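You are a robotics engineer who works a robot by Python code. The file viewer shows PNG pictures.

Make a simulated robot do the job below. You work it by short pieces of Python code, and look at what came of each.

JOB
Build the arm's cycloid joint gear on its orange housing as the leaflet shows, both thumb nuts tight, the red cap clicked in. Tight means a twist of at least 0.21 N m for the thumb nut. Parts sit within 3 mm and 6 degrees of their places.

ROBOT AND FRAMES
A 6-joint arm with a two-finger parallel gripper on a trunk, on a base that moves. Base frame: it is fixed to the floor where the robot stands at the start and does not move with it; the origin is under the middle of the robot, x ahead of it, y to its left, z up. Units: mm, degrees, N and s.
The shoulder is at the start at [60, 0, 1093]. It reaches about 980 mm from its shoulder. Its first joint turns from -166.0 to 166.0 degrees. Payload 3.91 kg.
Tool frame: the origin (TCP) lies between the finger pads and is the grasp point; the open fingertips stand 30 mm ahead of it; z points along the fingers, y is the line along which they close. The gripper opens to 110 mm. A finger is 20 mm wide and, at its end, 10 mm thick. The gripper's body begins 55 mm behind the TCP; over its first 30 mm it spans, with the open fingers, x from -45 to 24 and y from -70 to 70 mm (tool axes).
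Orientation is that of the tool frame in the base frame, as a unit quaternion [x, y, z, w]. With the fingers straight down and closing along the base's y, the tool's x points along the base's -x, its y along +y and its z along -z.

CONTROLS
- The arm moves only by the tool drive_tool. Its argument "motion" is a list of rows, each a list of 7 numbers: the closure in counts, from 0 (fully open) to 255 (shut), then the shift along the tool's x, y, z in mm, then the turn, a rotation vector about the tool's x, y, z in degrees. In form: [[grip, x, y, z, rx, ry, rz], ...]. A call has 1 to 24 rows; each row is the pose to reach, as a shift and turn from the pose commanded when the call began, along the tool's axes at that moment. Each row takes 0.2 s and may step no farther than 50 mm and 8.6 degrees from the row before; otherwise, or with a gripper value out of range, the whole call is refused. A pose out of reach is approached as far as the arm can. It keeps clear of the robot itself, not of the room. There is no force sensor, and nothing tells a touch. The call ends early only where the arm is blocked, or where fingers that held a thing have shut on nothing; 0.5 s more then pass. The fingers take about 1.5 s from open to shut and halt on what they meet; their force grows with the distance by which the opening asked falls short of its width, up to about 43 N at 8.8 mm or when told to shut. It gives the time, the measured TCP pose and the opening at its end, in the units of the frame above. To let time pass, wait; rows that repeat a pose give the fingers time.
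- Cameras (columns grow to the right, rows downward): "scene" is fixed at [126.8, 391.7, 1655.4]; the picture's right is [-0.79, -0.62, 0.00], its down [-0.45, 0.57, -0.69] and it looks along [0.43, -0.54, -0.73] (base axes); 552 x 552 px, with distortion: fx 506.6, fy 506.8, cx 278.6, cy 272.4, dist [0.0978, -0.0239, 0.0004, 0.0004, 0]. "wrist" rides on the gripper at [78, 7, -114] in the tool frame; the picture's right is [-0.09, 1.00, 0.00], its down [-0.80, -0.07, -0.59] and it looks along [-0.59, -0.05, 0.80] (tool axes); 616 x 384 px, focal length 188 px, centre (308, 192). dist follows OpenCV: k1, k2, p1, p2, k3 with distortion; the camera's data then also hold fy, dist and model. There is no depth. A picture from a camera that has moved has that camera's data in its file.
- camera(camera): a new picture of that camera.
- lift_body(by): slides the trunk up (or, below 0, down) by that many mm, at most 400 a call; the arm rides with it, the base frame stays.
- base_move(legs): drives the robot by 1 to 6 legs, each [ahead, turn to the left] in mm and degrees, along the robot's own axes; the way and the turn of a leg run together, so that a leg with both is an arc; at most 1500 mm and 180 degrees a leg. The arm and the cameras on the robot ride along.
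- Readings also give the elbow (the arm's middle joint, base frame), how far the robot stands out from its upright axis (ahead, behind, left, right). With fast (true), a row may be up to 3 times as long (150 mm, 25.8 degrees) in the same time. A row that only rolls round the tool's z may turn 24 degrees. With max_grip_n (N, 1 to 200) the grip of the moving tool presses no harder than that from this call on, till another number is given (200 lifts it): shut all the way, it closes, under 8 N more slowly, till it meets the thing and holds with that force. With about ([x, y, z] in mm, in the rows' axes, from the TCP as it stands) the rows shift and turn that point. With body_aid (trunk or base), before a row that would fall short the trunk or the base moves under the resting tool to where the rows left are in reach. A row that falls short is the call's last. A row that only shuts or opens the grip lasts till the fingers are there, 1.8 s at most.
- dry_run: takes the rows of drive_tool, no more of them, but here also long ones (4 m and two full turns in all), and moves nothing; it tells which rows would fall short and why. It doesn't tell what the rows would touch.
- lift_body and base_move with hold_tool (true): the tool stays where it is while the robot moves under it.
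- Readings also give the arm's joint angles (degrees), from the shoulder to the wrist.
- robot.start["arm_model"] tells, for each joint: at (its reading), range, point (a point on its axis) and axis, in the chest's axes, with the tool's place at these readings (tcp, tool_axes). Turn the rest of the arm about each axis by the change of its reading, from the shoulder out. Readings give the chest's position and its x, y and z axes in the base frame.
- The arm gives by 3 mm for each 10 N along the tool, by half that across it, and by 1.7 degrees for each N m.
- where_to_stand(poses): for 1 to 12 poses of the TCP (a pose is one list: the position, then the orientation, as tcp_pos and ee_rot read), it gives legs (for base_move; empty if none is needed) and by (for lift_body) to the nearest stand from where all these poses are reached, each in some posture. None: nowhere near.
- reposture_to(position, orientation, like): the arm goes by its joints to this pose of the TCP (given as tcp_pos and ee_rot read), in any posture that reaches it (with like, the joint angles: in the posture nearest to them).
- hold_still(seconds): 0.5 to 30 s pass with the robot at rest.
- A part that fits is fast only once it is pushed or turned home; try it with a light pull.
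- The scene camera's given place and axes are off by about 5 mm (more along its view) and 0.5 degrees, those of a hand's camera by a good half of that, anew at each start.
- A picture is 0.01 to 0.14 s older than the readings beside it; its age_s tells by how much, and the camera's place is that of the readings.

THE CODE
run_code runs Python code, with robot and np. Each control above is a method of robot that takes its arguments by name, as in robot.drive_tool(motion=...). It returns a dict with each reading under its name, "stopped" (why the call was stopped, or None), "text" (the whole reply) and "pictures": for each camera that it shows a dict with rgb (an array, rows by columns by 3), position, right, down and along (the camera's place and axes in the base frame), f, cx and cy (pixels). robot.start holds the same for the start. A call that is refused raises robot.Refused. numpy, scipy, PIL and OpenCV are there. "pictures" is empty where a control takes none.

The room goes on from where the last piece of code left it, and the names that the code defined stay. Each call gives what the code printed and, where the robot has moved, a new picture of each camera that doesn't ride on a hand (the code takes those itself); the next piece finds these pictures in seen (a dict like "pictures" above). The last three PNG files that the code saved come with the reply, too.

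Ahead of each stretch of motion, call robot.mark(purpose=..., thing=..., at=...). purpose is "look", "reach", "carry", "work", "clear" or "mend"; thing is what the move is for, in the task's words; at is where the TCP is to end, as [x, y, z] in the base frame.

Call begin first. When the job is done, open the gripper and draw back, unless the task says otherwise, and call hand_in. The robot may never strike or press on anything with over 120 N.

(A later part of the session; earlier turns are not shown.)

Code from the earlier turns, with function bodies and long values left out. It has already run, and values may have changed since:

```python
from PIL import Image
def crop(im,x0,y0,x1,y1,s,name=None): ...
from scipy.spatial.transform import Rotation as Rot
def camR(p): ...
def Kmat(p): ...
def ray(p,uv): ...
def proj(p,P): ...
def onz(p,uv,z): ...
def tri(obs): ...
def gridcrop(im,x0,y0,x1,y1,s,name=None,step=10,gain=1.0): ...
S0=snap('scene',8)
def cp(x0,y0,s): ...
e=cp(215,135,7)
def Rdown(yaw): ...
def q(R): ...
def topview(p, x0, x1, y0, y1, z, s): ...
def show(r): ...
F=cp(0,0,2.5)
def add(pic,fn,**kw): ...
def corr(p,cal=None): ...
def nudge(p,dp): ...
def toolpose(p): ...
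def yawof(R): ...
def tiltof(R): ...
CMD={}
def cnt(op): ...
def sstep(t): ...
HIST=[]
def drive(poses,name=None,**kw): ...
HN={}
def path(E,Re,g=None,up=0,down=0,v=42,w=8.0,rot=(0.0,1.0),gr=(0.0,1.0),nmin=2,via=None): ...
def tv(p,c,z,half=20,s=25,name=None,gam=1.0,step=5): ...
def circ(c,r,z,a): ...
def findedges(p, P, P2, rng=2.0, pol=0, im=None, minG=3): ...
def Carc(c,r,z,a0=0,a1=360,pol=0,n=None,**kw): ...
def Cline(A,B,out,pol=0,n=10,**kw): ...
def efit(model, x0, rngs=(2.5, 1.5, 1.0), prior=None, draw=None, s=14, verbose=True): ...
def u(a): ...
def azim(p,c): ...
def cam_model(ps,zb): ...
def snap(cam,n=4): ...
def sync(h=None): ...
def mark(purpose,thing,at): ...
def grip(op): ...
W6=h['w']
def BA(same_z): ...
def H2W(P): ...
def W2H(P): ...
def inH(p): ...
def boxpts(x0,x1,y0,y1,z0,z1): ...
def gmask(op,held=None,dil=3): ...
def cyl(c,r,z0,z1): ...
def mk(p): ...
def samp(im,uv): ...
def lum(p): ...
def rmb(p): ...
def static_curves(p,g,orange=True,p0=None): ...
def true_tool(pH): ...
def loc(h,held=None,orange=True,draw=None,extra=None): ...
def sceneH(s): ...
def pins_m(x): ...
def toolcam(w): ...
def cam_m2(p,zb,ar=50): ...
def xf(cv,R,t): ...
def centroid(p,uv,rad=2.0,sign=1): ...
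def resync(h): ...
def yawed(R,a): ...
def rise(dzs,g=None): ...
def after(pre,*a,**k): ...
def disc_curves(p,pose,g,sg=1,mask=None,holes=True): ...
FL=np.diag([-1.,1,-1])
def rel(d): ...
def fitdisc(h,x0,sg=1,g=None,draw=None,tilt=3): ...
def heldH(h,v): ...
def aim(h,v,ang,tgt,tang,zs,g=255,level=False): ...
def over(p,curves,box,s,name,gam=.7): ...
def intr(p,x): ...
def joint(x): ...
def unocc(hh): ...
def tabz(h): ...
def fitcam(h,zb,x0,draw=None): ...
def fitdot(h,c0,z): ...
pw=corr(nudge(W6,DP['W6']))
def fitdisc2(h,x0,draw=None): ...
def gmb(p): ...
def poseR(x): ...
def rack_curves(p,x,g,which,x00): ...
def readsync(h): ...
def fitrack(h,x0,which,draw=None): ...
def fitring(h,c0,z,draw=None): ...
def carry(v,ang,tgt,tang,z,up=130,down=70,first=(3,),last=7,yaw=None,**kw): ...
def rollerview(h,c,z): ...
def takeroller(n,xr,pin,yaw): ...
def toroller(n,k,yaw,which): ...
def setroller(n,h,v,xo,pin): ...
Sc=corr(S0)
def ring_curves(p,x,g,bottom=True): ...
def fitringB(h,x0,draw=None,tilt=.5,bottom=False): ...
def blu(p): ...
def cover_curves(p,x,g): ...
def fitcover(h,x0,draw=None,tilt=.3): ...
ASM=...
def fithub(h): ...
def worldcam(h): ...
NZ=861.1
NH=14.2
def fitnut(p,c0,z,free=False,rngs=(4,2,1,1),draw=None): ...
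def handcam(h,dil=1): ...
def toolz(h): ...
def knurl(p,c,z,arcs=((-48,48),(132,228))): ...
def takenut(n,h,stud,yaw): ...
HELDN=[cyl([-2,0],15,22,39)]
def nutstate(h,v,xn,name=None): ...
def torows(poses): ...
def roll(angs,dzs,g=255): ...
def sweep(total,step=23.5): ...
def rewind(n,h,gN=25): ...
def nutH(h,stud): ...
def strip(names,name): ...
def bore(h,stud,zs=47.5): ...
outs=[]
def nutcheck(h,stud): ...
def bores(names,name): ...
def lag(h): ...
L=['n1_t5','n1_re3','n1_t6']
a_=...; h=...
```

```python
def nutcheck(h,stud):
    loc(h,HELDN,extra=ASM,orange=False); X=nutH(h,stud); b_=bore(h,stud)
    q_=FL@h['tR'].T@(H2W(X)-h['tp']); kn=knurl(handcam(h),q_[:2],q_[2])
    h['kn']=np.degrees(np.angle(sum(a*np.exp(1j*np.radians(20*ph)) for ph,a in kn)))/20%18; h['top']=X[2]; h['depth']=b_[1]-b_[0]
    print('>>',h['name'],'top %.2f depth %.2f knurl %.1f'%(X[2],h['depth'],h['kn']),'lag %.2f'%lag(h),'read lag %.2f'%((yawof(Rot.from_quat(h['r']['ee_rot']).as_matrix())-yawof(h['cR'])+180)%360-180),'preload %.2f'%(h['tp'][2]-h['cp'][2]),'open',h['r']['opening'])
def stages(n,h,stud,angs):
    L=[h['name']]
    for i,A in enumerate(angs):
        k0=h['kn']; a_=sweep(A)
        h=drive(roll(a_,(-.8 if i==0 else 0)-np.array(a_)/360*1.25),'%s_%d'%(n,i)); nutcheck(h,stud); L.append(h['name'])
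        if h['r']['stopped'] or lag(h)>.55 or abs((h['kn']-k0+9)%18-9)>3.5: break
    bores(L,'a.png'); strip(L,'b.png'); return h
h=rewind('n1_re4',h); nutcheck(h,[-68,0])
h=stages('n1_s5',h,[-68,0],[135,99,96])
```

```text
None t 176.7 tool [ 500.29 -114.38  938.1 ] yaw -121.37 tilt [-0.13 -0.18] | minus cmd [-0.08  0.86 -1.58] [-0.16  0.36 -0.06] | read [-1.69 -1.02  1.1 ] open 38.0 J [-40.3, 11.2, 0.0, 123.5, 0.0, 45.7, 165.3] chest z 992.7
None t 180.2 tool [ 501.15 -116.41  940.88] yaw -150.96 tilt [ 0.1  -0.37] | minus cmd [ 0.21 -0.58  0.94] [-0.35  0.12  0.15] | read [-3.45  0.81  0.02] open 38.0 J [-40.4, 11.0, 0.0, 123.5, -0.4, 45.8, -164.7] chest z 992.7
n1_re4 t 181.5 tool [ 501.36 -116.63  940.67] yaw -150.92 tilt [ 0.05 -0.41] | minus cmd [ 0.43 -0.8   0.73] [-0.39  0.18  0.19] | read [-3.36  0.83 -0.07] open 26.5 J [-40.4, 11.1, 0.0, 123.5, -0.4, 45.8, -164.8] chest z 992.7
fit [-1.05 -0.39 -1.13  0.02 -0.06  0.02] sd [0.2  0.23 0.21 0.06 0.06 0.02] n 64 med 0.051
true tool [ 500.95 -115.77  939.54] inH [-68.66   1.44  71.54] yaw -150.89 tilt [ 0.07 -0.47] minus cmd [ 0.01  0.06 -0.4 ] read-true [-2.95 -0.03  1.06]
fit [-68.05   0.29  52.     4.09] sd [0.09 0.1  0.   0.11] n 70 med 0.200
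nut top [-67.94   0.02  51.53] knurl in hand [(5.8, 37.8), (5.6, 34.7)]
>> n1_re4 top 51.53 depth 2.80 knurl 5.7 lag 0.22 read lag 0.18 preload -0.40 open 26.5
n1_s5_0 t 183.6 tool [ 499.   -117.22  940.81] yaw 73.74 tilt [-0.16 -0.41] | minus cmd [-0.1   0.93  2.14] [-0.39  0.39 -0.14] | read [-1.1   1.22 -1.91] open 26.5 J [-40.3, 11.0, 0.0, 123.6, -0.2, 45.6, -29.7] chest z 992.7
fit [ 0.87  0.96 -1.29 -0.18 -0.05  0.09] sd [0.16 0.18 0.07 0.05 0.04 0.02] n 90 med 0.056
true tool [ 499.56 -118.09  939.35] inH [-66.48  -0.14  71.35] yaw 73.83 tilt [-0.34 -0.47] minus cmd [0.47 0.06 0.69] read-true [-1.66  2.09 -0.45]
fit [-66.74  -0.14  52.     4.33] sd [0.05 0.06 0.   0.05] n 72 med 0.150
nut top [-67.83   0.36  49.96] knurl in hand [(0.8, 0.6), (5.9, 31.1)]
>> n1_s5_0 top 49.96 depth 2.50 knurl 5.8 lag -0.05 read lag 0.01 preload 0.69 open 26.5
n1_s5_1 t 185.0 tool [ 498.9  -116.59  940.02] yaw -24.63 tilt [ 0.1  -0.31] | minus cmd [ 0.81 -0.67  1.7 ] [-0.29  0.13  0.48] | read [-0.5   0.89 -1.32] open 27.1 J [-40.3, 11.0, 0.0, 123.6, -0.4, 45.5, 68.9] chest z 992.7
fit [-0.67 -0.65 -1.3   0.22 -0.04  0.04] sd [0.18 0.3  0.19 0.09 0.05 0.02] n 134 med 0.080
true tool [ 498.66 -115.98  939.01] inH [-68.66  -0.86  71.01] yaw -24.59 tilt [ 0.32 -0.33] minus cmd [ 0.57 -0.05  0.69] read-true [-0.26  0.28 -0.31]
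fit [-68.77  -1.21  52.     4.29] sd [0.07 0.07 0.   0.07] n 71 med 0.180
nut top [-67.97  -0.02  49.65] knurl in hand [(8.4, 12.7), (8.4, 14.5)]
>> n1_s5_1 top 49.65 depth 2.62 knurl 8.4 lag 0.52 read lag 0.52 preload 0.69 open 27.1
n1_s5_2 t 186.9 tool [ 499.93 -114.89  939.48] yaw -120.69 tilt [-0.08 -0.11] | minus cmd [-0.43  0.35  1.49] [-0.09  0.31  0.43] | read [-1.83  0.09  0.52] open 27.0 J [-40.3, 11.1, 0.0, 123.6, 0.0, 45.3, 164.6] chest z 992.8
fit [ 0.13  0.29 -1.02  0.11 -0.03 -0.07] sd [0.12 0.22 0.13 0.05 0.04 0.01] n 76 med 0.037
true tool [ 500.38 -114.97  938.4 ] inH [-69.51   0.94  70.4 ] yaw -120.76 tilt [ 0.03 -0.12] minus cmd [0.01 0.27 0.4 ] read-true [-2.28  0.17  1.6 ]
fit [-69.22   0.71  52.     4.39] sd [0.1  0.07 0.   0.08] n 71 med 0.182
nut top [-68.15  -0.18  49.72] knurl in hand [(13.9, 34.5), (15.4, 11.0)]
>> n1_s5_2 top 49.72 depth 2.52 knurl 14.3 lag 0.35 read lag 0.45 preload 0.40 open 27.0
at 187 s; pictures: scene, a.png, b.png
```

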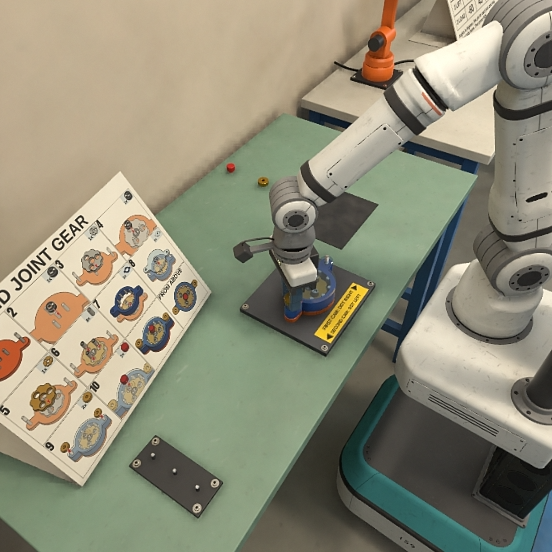

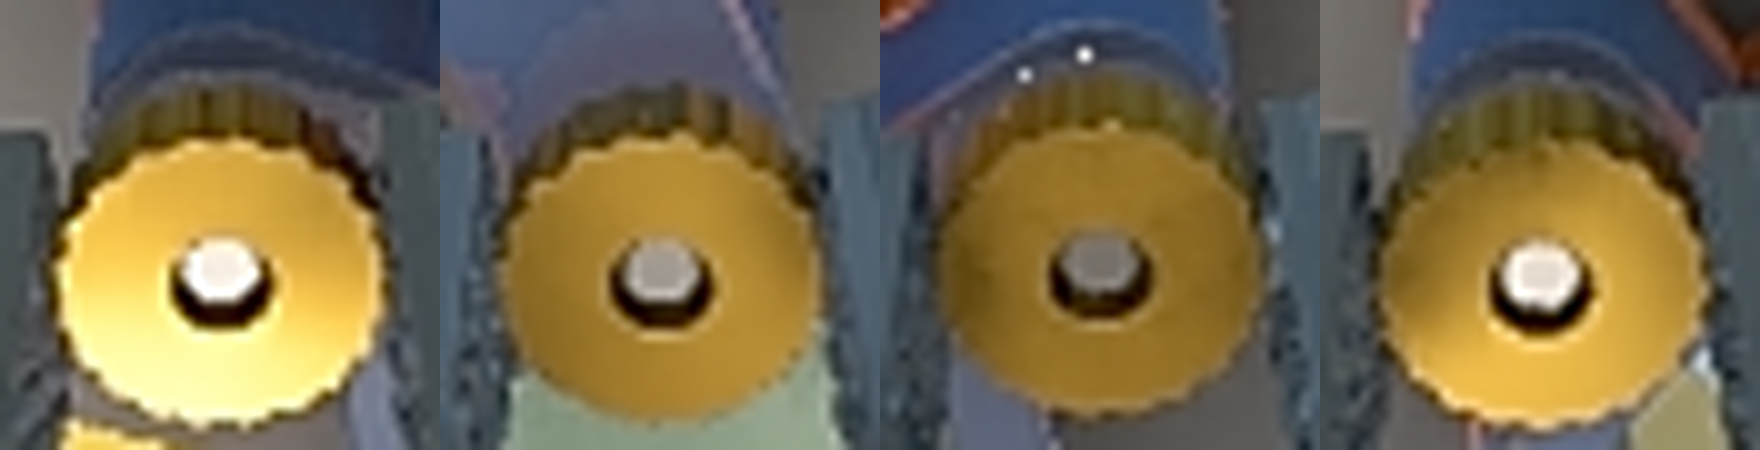

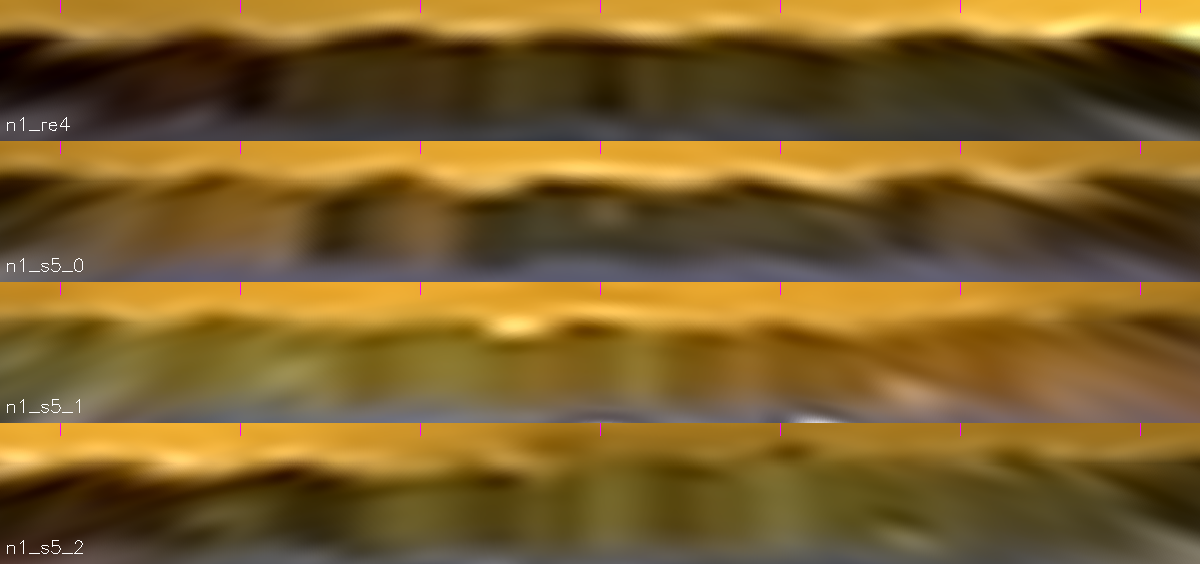

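```python
drive(roll([0],0,cnt(35))); h0=drive(roll(sweep(-48),0,cnt(35)),'n1_open'); nutcheck(h0,[-68,0])
h=drive(grip(0),'n1_re5',max_grip_n=200); nutcheck(h,[-68,0])
h=drive(roll([8,18,28,38,45],-.3),'n1_fin'); nutcheck(h,[-68,0])
L=['n1_s5_2','n1_re5','n1_fin']; bores(L,'a.png'); strip(L,'b.png')
```

```text
None t 187.7 tool [ 499.57 -114.72  937.81] yaw -120.80 tilt [-0.1  -0.12] | minus cmd [-0.79  0.52 -0.18] [-0.1   0.33  0.31] | read [-1.67 -0.28  0.69] open 35.0 J [-40.3, 11.2, 0.0, 123.7, 0.0, 45.2, 164.6] chest z 992.7
n1_open t 188.7 tool [ 498.77 -115.    938.8 ] yaw -72.93 tilt [ 0.06 -0.21] | minus cmd [-0.31  0.07  0.81] [-0.19  0.17  0.18] | read [ 0.43 -0.4   0.3 ] open 35.0 J [-40.3, 11.2, 0.0, 123.7, -0.2, 45.2, 116.9] chest z 992.7
fit [-0.    0.98 -0.83  0.02  0.16  0.05] sd [0.37 0.42 0.22 0.09 0.11 0.04] n 99 med 0.090
true tool [ 499.82 -114.59  937.75] inH [-69.94   0.41  69.75] yaw -72.88 tilt [ 0.07 -0.05] minus cmd [ 0.74  0.49 -0.24] read-true [-0.62 -0.81  1.35]
fit [-69.43  -0.06  52.     4.35] sd [0.09 0.06 0.   0.08] n 100 med 0.203
nut top [-68.02   0.13  49.67] knurl in hand [(3.1, 8.8), (2.6, 24.5)]
>> n1_open top 49.67 depth 2.58 knurl 2.7 lag 0.23 read lag 0.27 preload -0.24 open 35.0
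n1_re5 t 189.5 tool [ 498.28 -115.1   938.54] yaw -72.95 tilt [-0.02 -0.26] | minus cmd [-0.79 -0.02  0.55] [-0.24  0.25  0.16] | read [ 0.82 -0.1  -0.84] open 26.3 J [-40.4, 11.2, 0.0, 123.7, -0.1, 45.2, 116.9] chest z 992.7
fit [ 0.3   0.92 -0.55  0.    0.27  0.09] sd [0.52 0.51 0.32 0.11 0.16 0.05] n 104 med 0.115
true tool [ 499.3  -114.77  937.62] inH [-69.81  -0.12  69.62] yaw -72.86 tilt [-0.04  0.01] minus cmd [ 0.22  0.31 -0.37] read-true [-0.2  -0.43  0.08]
fit [-69.3    0.01  52.     4.32] sd [0.11 0.09 0.   0.08] n 73 med 0.238
nut top [-68.03   0.19  49.91] knurl in hand [(2.1, 8.5), (3.3, 21.5)]
>> n1_re5 top 49.91 depth 2.66 knurl 3.0 lag 0.25 read lag 0.27 preload -0.37 open 26.3
n1_fin t 190.9 tool [ 500.77 -115.04  937.92] yaw -116.98 tilt [-0.21  0.02] | minus cmd [0.48 0.16 0.23] [0.04 0.43 1.13] | read [-1.57 -0.86  0.48] open 26.5 J [-40.2, 11.3, 0.0, 123.6, 0.2, 45.3, 160.6] chest z 992.7
fit [-0.46 -0.2  -0.75 -0.02 -0.07  0.13] sd [0.19 0.25 0.14 0.06 0.06 0.02] n 75 med 0.046
true tool [ 500.65 -114.82  937.27] inH [-69.64   1.23  69.27] yaw -116.85 tilt [-0.22 -0.05] minus cmd [ 0.36  0.37 -0.43] read-true [-1.45 -1.08  1.13]
fit [-69.2    0.78  52.     4.36] sd [0.09 0.07 0.   0.08] n 73 med 0.178
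nut top [-68.04  -0.06  49.69] knurl in hand [(2.0, 26.6), (2.6, 9.8)]
>> n1_fin top 49.69 depth 2.68 knurl 2.2 lag 1.26 read lag 1.30 preload -0.43 open 26.5
at 191 s; pictures: scene, a.png, b.png
```

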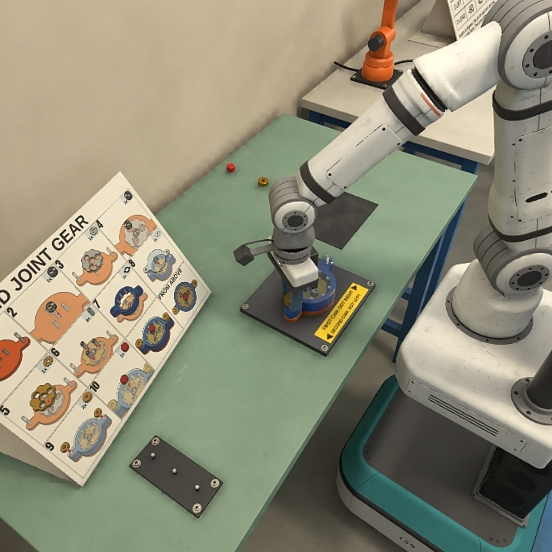

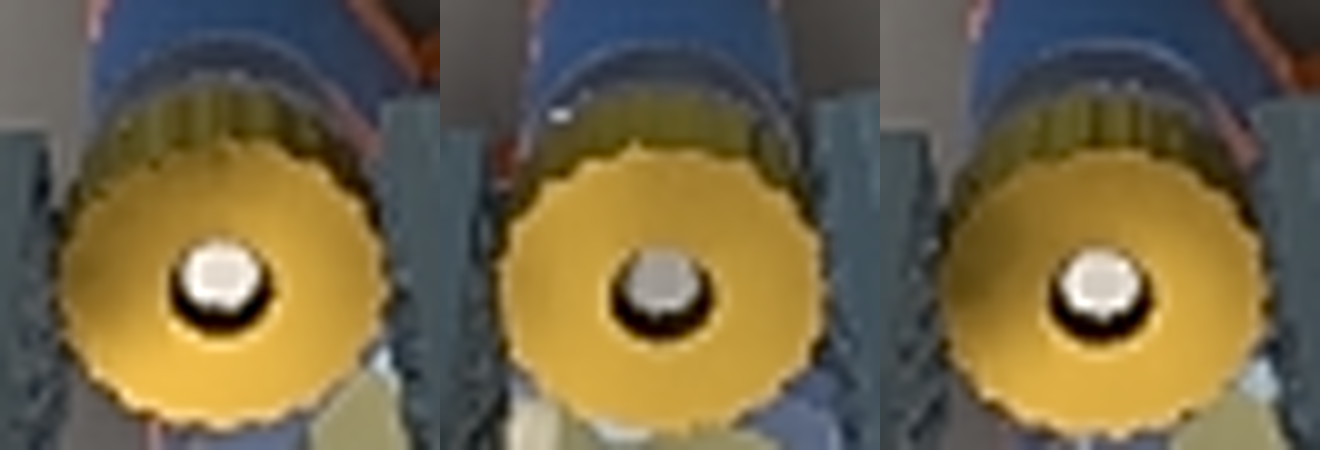

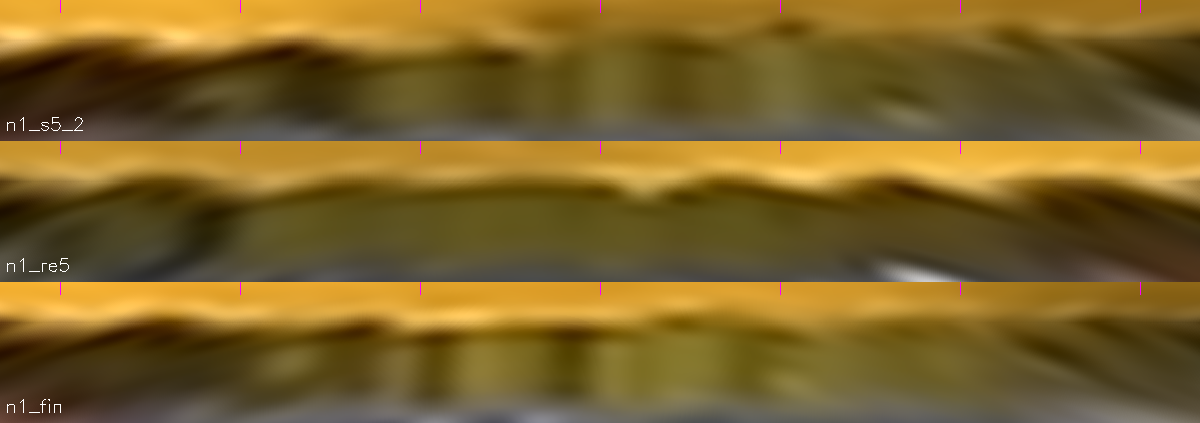

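```python
nB=onz(Sc,e(338,318),861.1); print(nB,tri([(Sc,e(338,318)),(pw,F(1213,657))]))
mark('clear','first thumb nut',CMD['p']+[0,0,20]); drive(grip(38))
mark('reach','second thumb nut',np.r_[nB[:2],885])
ps=after(rise([7,20]),np.r_[nB[:2]-1.6*u(35),908],Rdown(35),cnt(42),up=40,down=60); print([tuple(np.round(W2H(p[0])).astype(int).tolist()) for p in ps])
h=drive(ps,'n2_hover')
gridcrop(255*(h['w']['rgb']/255)**.8,200,110,400,225,8,'a.png')
gridcrop(255*(h['s']['rgb']/255)**.7,275,245,345,325,14,'b.png')
```

```text
[ 822.72 -423.13  861.1 ] (array([ 822.49, -422.64,  861.43]), [array([-0.06,  0.02]), array([-0.07,  0.06])])
None t 191.6 tool [ 500.07 -116.22  938.11] yaw -118.12 tilt [ 0.1  -0.34] | minus cmd [-0.22 -1.02  0.42] [-0.32  0.13 -0.  ] | read [-0.77  1.02 -0.81] open 37.4 J [-40.3, 11.3, 0.0, 123.6, -0.4, 45.3, 162.4] chest z 992.7
[(-69, 1, 77), (-69, 1, 90), (-69, 1, 93), (-68, 2, 99), (-63, 6, 103), (-54, 14, 107), (-40, 26, 110), (-21, 43, 111), (3, 64, 112), (30, 88, 111), (61, 114, 109), (92, 141, 106), (123, 168, 103), (153, 195, 98), (182, 221, 93), (208, 243, 87), (229, 261, 80), (245, 276, 73), (257, 285, 65), (263, 291, 57), (266, 293, 49), (266, 294, 43), (266, 294, 40)]
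n2_hover t 196.5 tool [ 824.8  -420.43  909.26] yaw 35.09 tilt [-0.31 -0.11] | minus cmd [3.39 3.62 1.26] [-0.11  0.32  0.09] | read [-2.   -0.17 -0.46] open 40.5 J [6.0, 39.4, 0.0, 82.7, -0.2, 58.3, -37.4] chest z 992.7
at 197 s; pictures: scene, a.png, b.png
```

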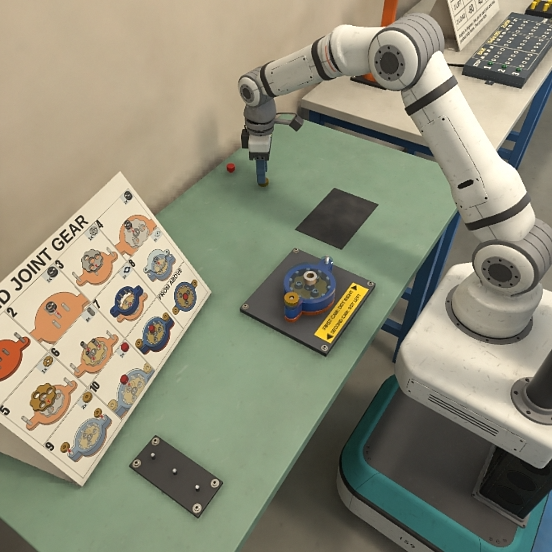

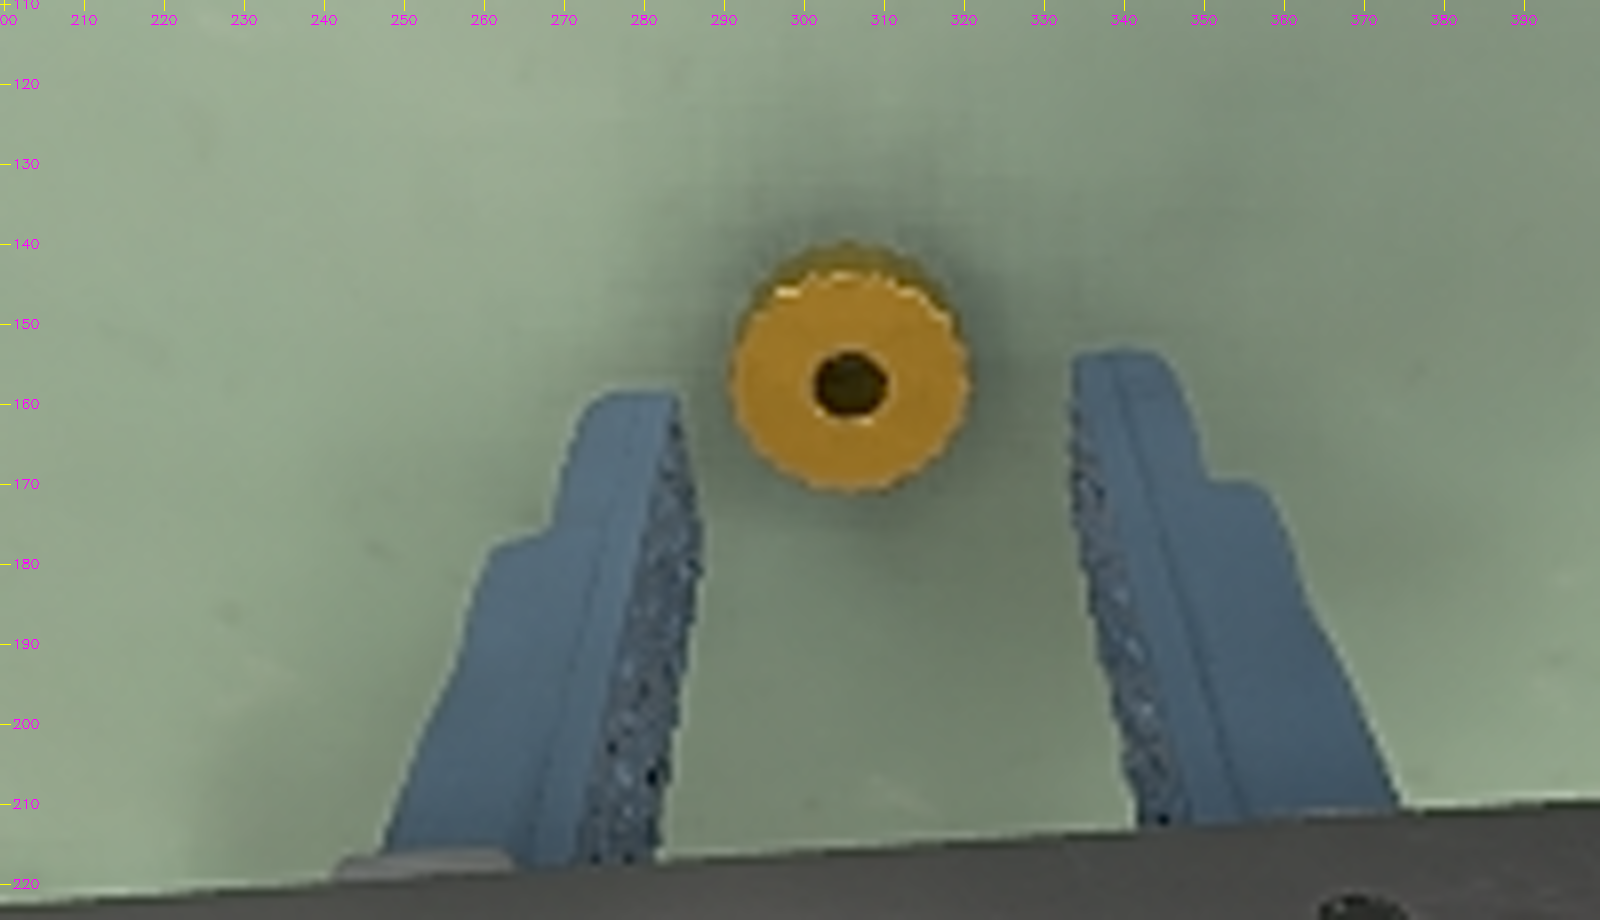

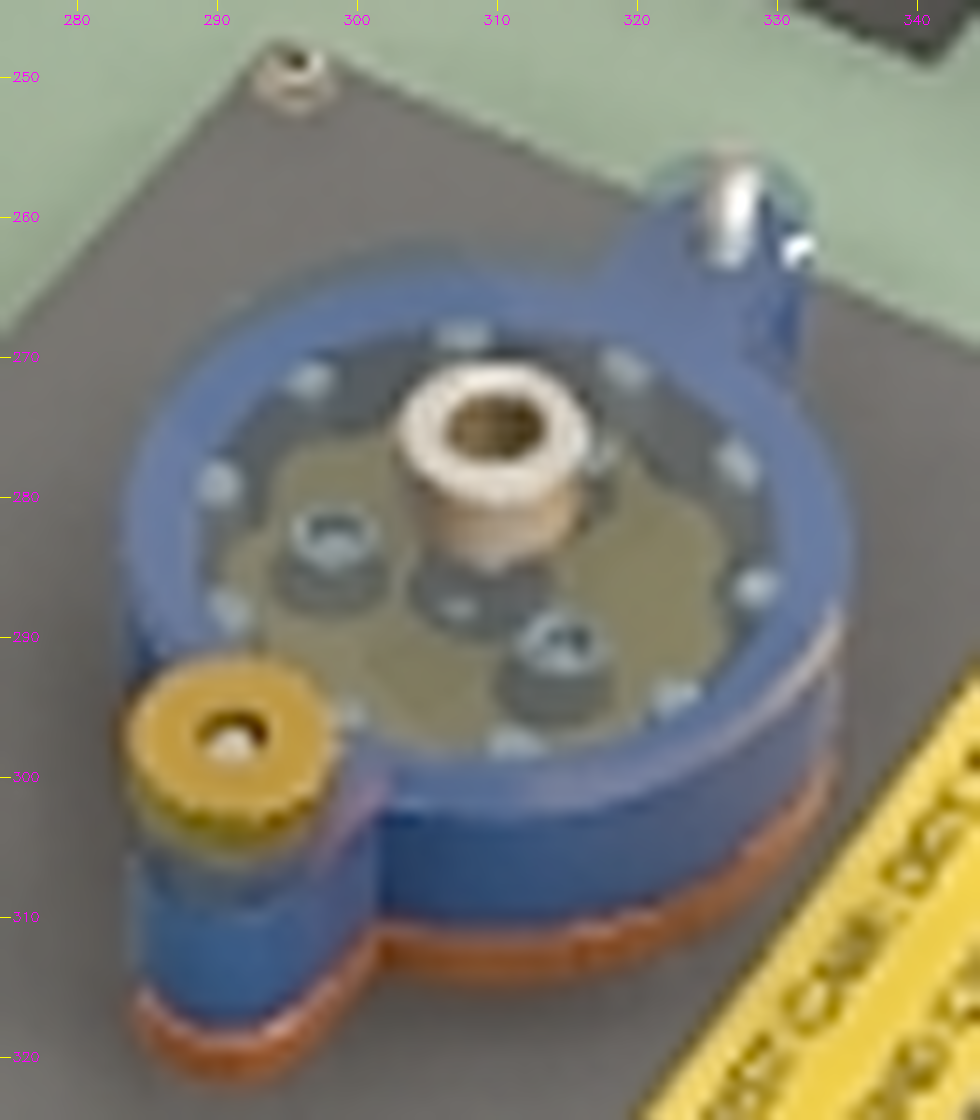

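```python
ASM=[cyl([0,0],53,0,36),boxpts(-83,83,-15,15,0,50)]
def takenut(n,h,stud,yaw,c0):
    xn=fitnut(handcam(h),c0,NZ-toolz(h))
    h=drive(path(rel([xn[0]-1.5,xn[1]+.1,xn[2]+23.8]),CMD['R'],cnt(37),v=14,down=12),n+'_at')
    xn=fitnut(handcam(h),[1.6,0],NZ-toolz(h),draw='c.png'); z1=xn[2]
    assert abs(xn[0]-1.5)<1.5 and abs(xn[1])<2
    h=drive(grip(0),n+'_grip',max_grip_n=25)
    xn=fitnut(handcam(h),xn,(z1+NZ-toolz(h))/2); print(knurl(handcam(h),xn,xn[2]))
    assert 25<h['r']['opening']<30
    v=np.r_[xn[:2],xn[2]-NH]; readsync(h)
    ps=carry(v,None,stud,None,52,up=130,down=50,first=(3,),yaw=yaw,w=8.4)
    mark('carry','second thumb nut',H2W(np.r_[stud,41-v[2]]))
    h=drive(ps,n+'_over')
    loc(h,HELDN,extra=ASM,orange=False,draw='b.png'); print(heldH(h,v))
    x2=fitnut(handcam(h),xn,xn[2],rngs=(2,1,1)); print(knurl(handcam(h),xn,xn[2]))
    gridcrop(255*(h['w']['rgb']/255)**.7,250,110,370,215,11,'a.png')
    return h,v,xn
h,v,xn=takenut('n2',h,[68,0],191,[.3,-3])
```

```text
fit [  0.27  -3.44 -47.15   4.26] sd [0.08 0.06 0.   0.08] n 108 med 0.189
n2_at t 197.8 tool [ 823.71 -426.55  884.47] yaw 35.04 tilt [-0.43 -0.19] | minus cmd [ 1.4   0.94 -0.17] [-0.19  0.43  0.04] | read [-0.51  1.35 -0.47] open 37.4 J [6.4, 41.1, 0.0, 83.7, -0.2, 55.5, -37.7] chest z 992.7
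fit [  2.4    0.21 -22.36   4.31] sd [0.03 0.03 0.   0.04] n 108 med 0.109
n2_grip t 198.7 tool [ 824.68 -426.24  886.36] yaw 35.10 tilt [-0.42 -0.22] | minus cmd [2.37 1.25 1.71] [-0.22  0.42  0.1 ] | read [-1.18  1.04 -1.76] open 26.9 J [6.4, 41.1, 0.0, 83.6, -0.2, 55.7, -37.7] chest z 992.7
fit [  1.92  -0.07 -22.87   4.23] sd [0.04 0.04 0.   0.04] n 78 med 0.115
[(12.8, 7.5), (12.5, 1.1)]
[(269, 296, 19), (269, 296, 42), (263, 287, 74), (254, 275, 90), (245, 260, 101), (234, 245, 109), (223, 228, 116), (211, 211, 121), (199, 193, 125), (187, 175, 128), (174, 157, 130), (161, 139, 132), (149, 120, 133), (137, 102, 133), (124, 85, 132), (113, 68, 131), (102, 51, 129), (91, 36, 127), (81, 22, 122), (73, 10, 116), (69, 3, 107), (68, 2, 96), (68, 2, 89)]
n2_over t 203.7 tool [ 511.66 -252.39  956.84] yaw -168.75 tilt [-0.3  -0.22] | minus cmd [-1.66 -0.65 -0.23] [-0.22  0.3   0.25] | read [-3.86  0.89  0.36] open 26.9 J [-21.8, 0.7, 0.0, 133.3, 0.0, 46.4, -165.9] chest z 992.7
fit [-0.68  0.43 -0.04  0.12  0.07  0.19] sd [0.44 0.27 0.27 0.06 0.1  0.03] n 106 med 0.112
true tool [ 512.29 -251.79  956.63] inH [67.82  0.88 88.63] yaw -168.56 tilt [-0.19 -0.14] minus cmd [-1.03 -0.04 -0.44] read-true [-4.49  0.29  0.57]
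[68.05 -1.16 51.57]
fit [  2.03  -0.12 -22.87   4.24] sd [0.04 0.04 0.   0.04] n 64 med 0.116
[(12.8, 45.0), (12.8, 35.6)]
at 204 s; pictures: scene, c.png, b.png, a.png
```

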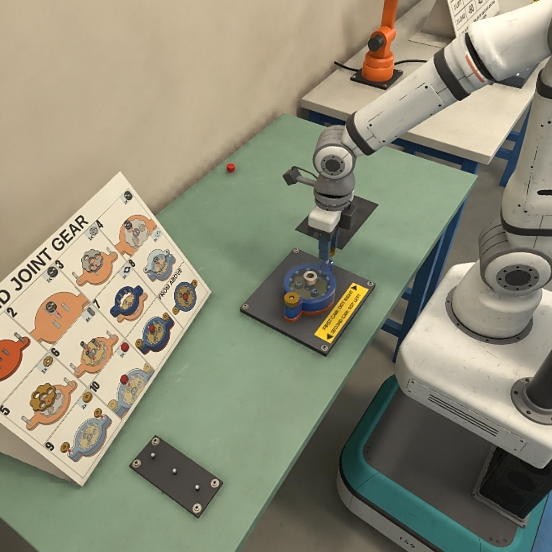

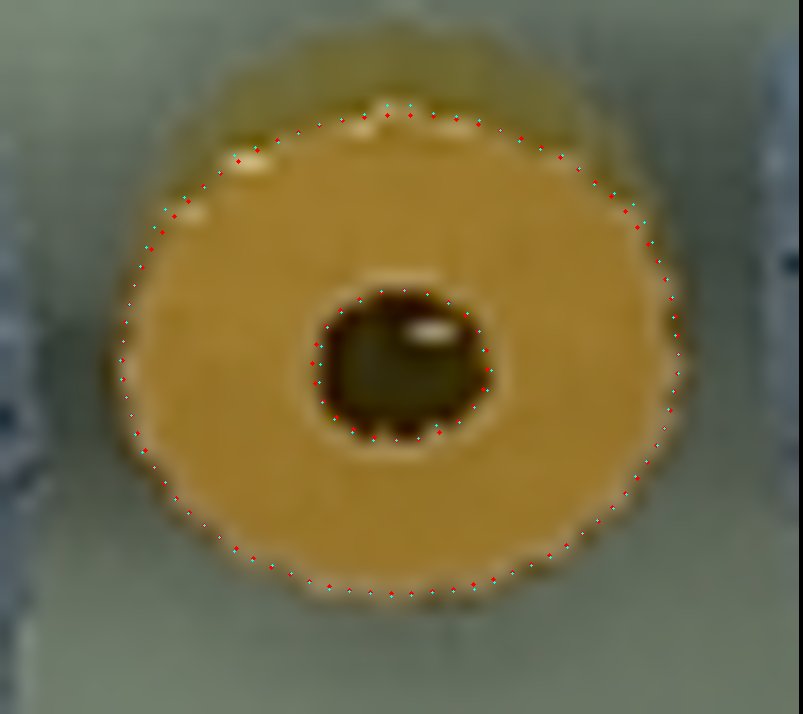

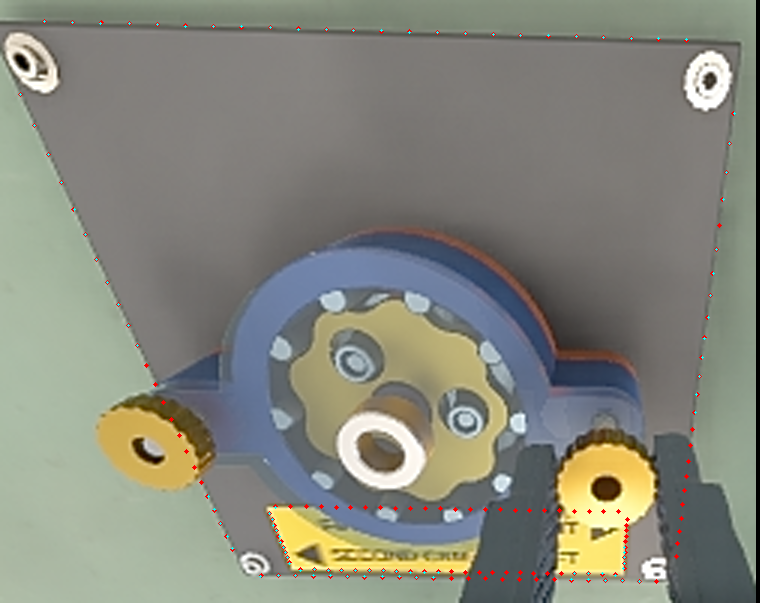

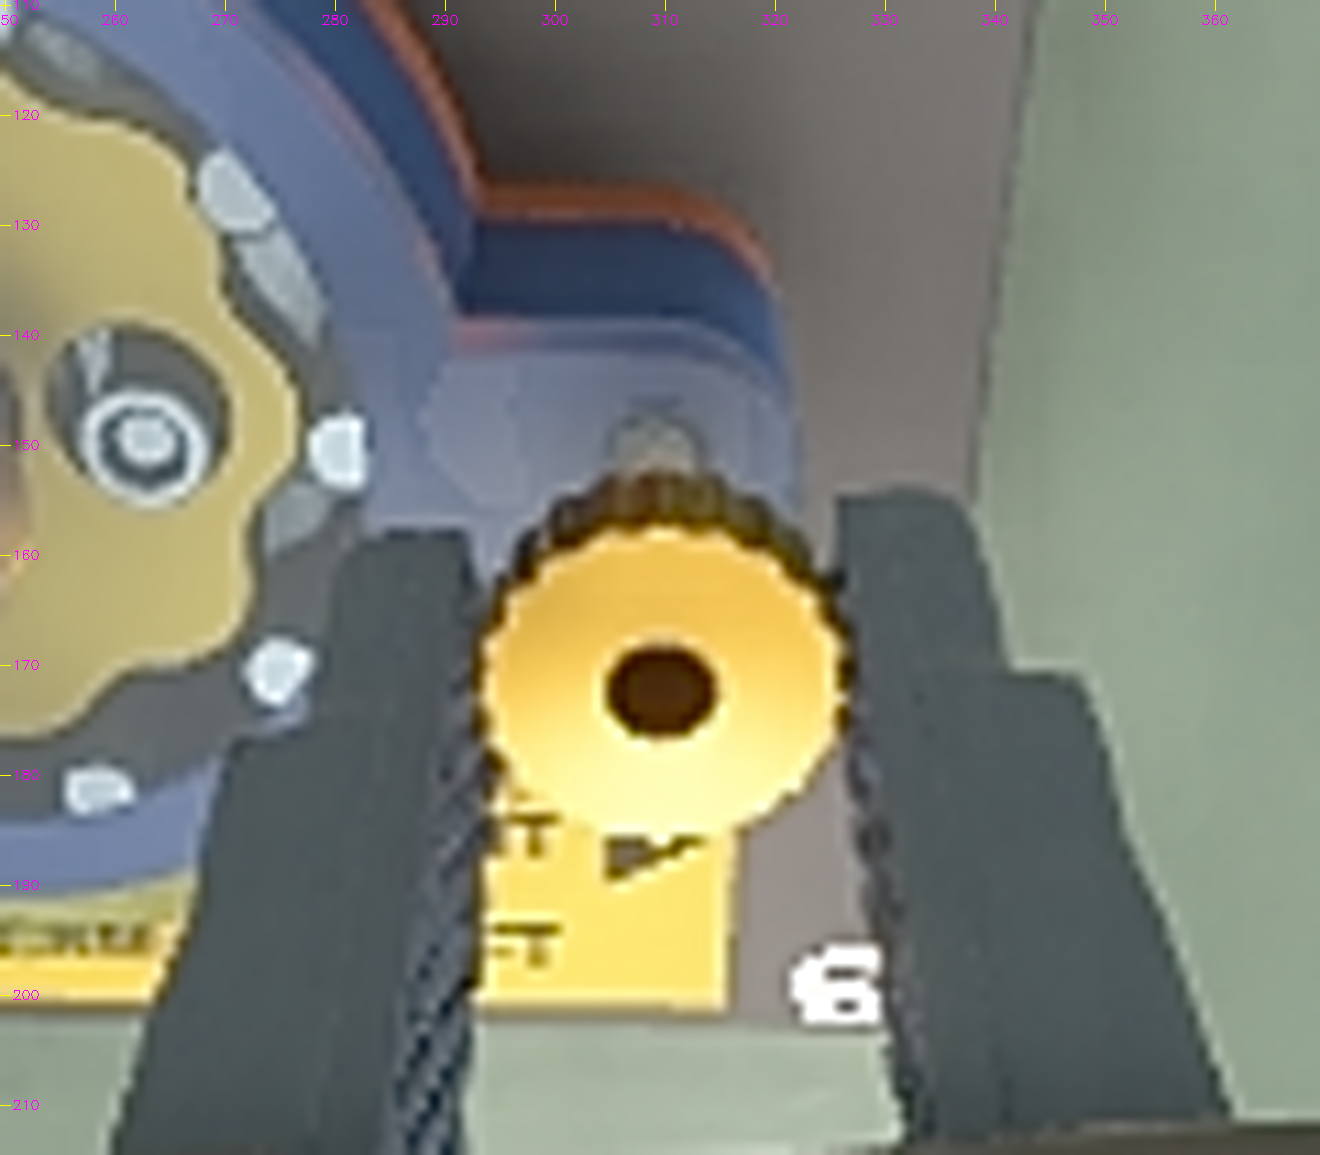

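```python
SR=[68,0]
h=drive(aim(h,v,None,[68,-.2],None,[49.5,47,44,41,38.5]),'n2_on'); nutcheck(h,SR); zz=heldH(h,v); print(zz); L=['n2_on']
if zz[2]<42.3:
    mark('work','second thumb nut',H2W([68,0,70]))
    a_=sweep(165.5-h['r']['joint angles'][6])
    h=drive(roll(a_,-.5-np.array(a_)/360*1.0),'n2_t1'); nutcheck(h,SR); L.append('n2_t1')
bores(L,'a.png')
```

```text
held now [68.05 -1.16 51.57] turn 0.00
n2_on t 204.9 tool [ 511.98 -252.45  947.46] yaw -168.72 tilt [-0.24 -0.18] | minus cmd [-1.26 -0.8   3.89] [-0.04  0.05 -0.16] | read [-1.88  1.15 -1.36] open 26.9 J [-21.8, 2.1, 0.0, 133.9, -0.1, 44.4, -165.8] chest z 992.9
fit [-0.67  0.72 -1.55  0.18  0.12  0.07] sd [0.39 0.27 0.26 0.07 0.09 0.03] n 101 med 0.114
true tool [ 512.99 -251.56  945.65] inH [67.65  1.6  77.65] yaw -168.65 tilt [-0.08 -0.05] minus cmd [-0.25  0.1   2.09] read-true [-2.89  0.26  0.45]
fit [67.88 -1.88 52.    4.34] sd [0.07 0.07 0.   0.07] n 64 med 0.168
nut top [67.8  -0.01 55.13] knurl in hand [(11.2, 16.9), (11.7, 35.8)]
>> n2_on top 55.13 depth 9.89 knurl 11.5 lag -0.09 read lag -0.08 preload 2.09 open 26.9
[67.82 -0.37 40.58]
n2_t1 t 208.4 tool [ 513.1  -251.59  944.88] yaw -140.05 tilt [-0.16  0.13] | minus cmd [ 0.21 -0.65  2.73] [ 0.27 -0.03 -0.19] | read [-3.    0.39  1.02] open 26.3 J [-21.7, 2.0, 0.0, 134.1, 0.2, 44.0, 165.2] chest z 992.7
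fit [-1.09 -0.42 -0.36  0.07 -0.01  0.09] sd [0.29 0.21 0.13 0.05 0.06 0.02] n 86 med 0.067
true tool [ 512.8  -250.65  944.44] inH [66.73  1.49 76.44] yaw -139.96 tilt [-0.09  0.13] minus cmd [-0.09  0.29  2.3 ] read-true [-2.7  -0.55  1.46]
fit [68.26 -1.09 52.    4.37] sd [0.04 0.05 0.   0.04] n 76 med 0.130
nut top [67.71 -0.17 53.78] knurl in hand [(11.3, 33.0), (10.7, 41.9)]
>> n2_t1 top 53.78 depth 6.61 knurl 11.0 lag -0.10 read lag -0.15 preload 2.30 open 26.3
at 208 s; pictures: scene, a.png
```

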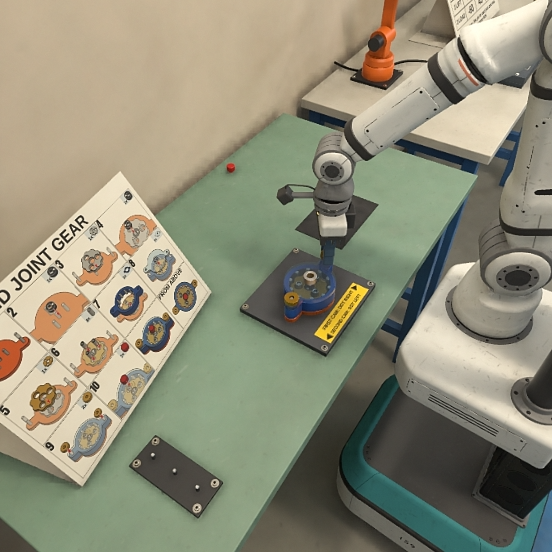

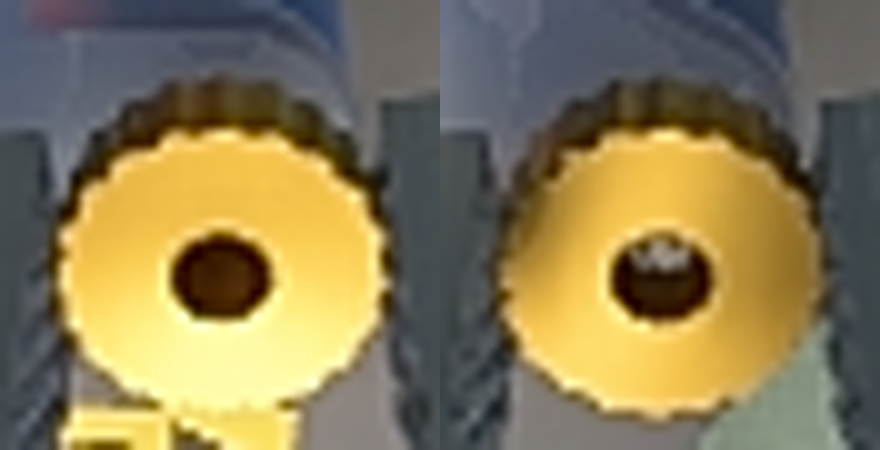

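```python
import io,contextlib
def quiet(fn,*a,**k):
    b=io.StringIO()
    with contextlib.redirect_stdout(b): r=fn(*a,**k)
    for l in b.getvalue().splitlines():
        if l.startswith('>>') or 'STOP' in l: print(l)
    return r
L=['n2_t1']
for i in (2,3,4):
    top=h['top']
    h=quiet(rewind,'n2_re%d'%i,h); quiet(nutcheck,h,SR)
    a_=sweep(330)
    h=quiet(drive,roll(a_,-.8-np.array(a_)/360*1.25),'n2_t%d'%i); quiet(nutcheck,h,SR); L.append(h['name'])
    if h['r']['stopped'] or lag(h)>.5 or top-h['top']<.5: break
bores(L,'a.png')
```

```text
>> n2_re2 top 54.69 depth 6.53 knurl 4.9 lag -0.36 read lag -0.36 preload 0.48 open 26.4
>> n2_t2 top 52.86 depth 5.41 knurl 4.5 lag -0.28 read lag -0.35 preload 1.13 open 26.4
>> n2_re3 top 53.10 depth 5.34 knurl 15.3 lag -0.31 read lag -0.29 preload -0.09 open 26.5
>> n2_t3 top 51.69 depth 4.21 knurl 15.1 lag -0.40 read lag -0.34 preload 0.89 open 26.5
>> n2_re4 top 52.12 depth 3.59 knurl 8.7 lag -0.22 read lag -0.29 preload 0.63 open 26.6
>> n2_t4 top 50.57 depth 3.12 knurl 8.8 lag -0.32 read lag -0.45 preload 1.52 open 26.2
at 234 s; pictures: scene, a.png
```

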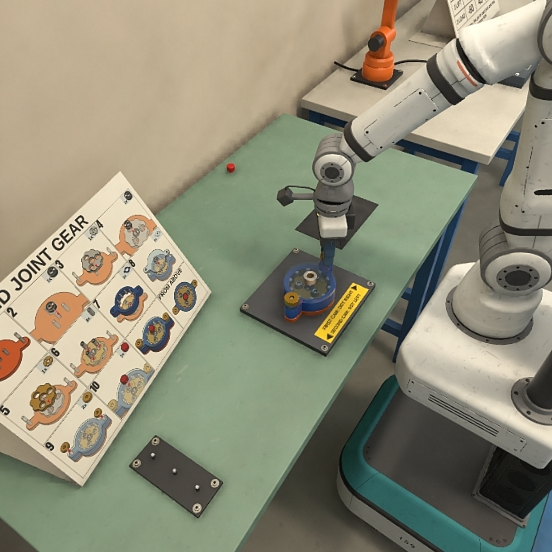

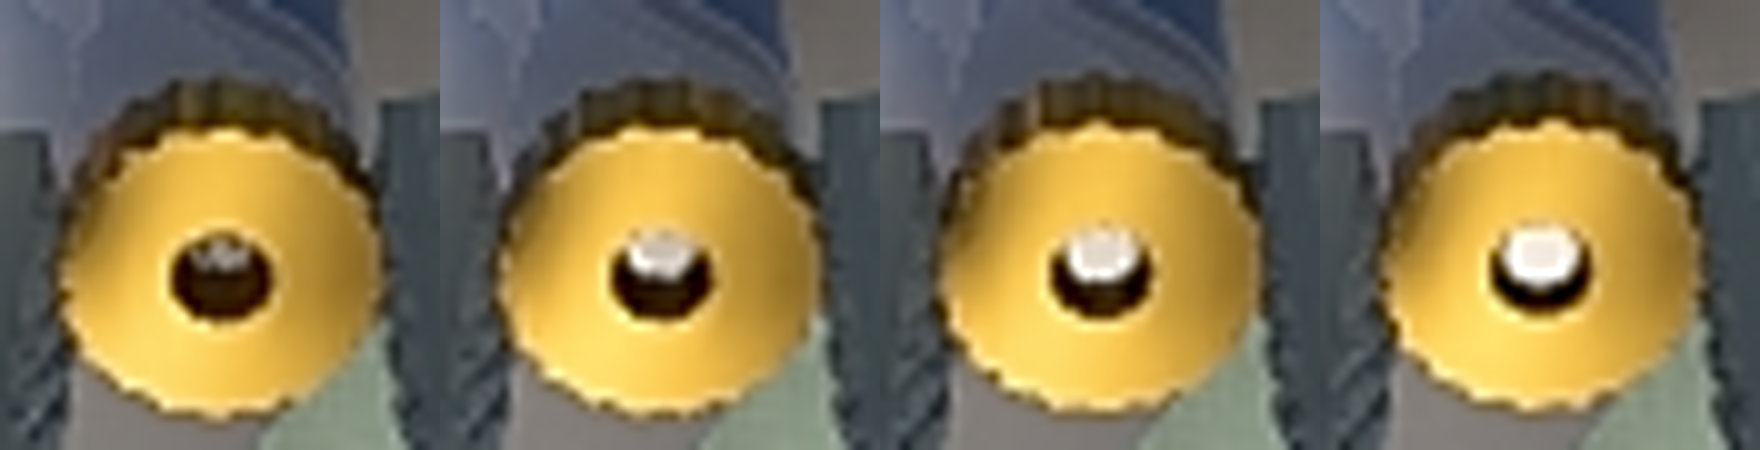

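```python
h=quiet(rewind,'n2_re5',h,200); quiet(nutcheck,h,SR); L=['n2_re5']; base=-.3
for i,A in enumerate([207,45,45]):
    a_=sweep(A-18)+[A-7,A]
    h=quiet(drive,roll(a_,(-.5 if i==0 else 0)-np.array(a_)/360*1.0),'n2_f%d'%i); quiet(nutcheck,h,SR); L.append(h['name'])
    if h['r']['stopped'] or lag(h)-base>.7: break
bores(L,'a.png'); print(h['r']['joint angles'],yawof(h['tR']))
gridcrop(W6['rgb'],525,240,570,275,20,'b.png')
gridcrop(S0['rgb'],218,155,244,181,26,'c.png')
```

```text
>> n2_re5 top 51.53 depth 2.78 knurl 2.1 lag -0.22 read lag -0.30 preload 0.63 open 26.4
>> n2_f0 top 49.99 depth 2.36 knurl 8.0 lag 0.32 read lag 0.28 preload 1.00 open 26.4
>> n2_f1 top 49.74 depth 2.59 knurl 16.9 lag 0.20 read lag -0.08 preload 0.96 open 27.0
>> n2_f2 top 49.43 depth 2.60 knurl 7.7 lag 0.34 read lag 0.32 preload 0.51 open 26.3
[-21.9, 2.4, 0.0, 134.4, -0.3, 43.5, 131.7] -105.92071115861246
at 244 s; pictures: scene, a.png, b.png, c.png
```

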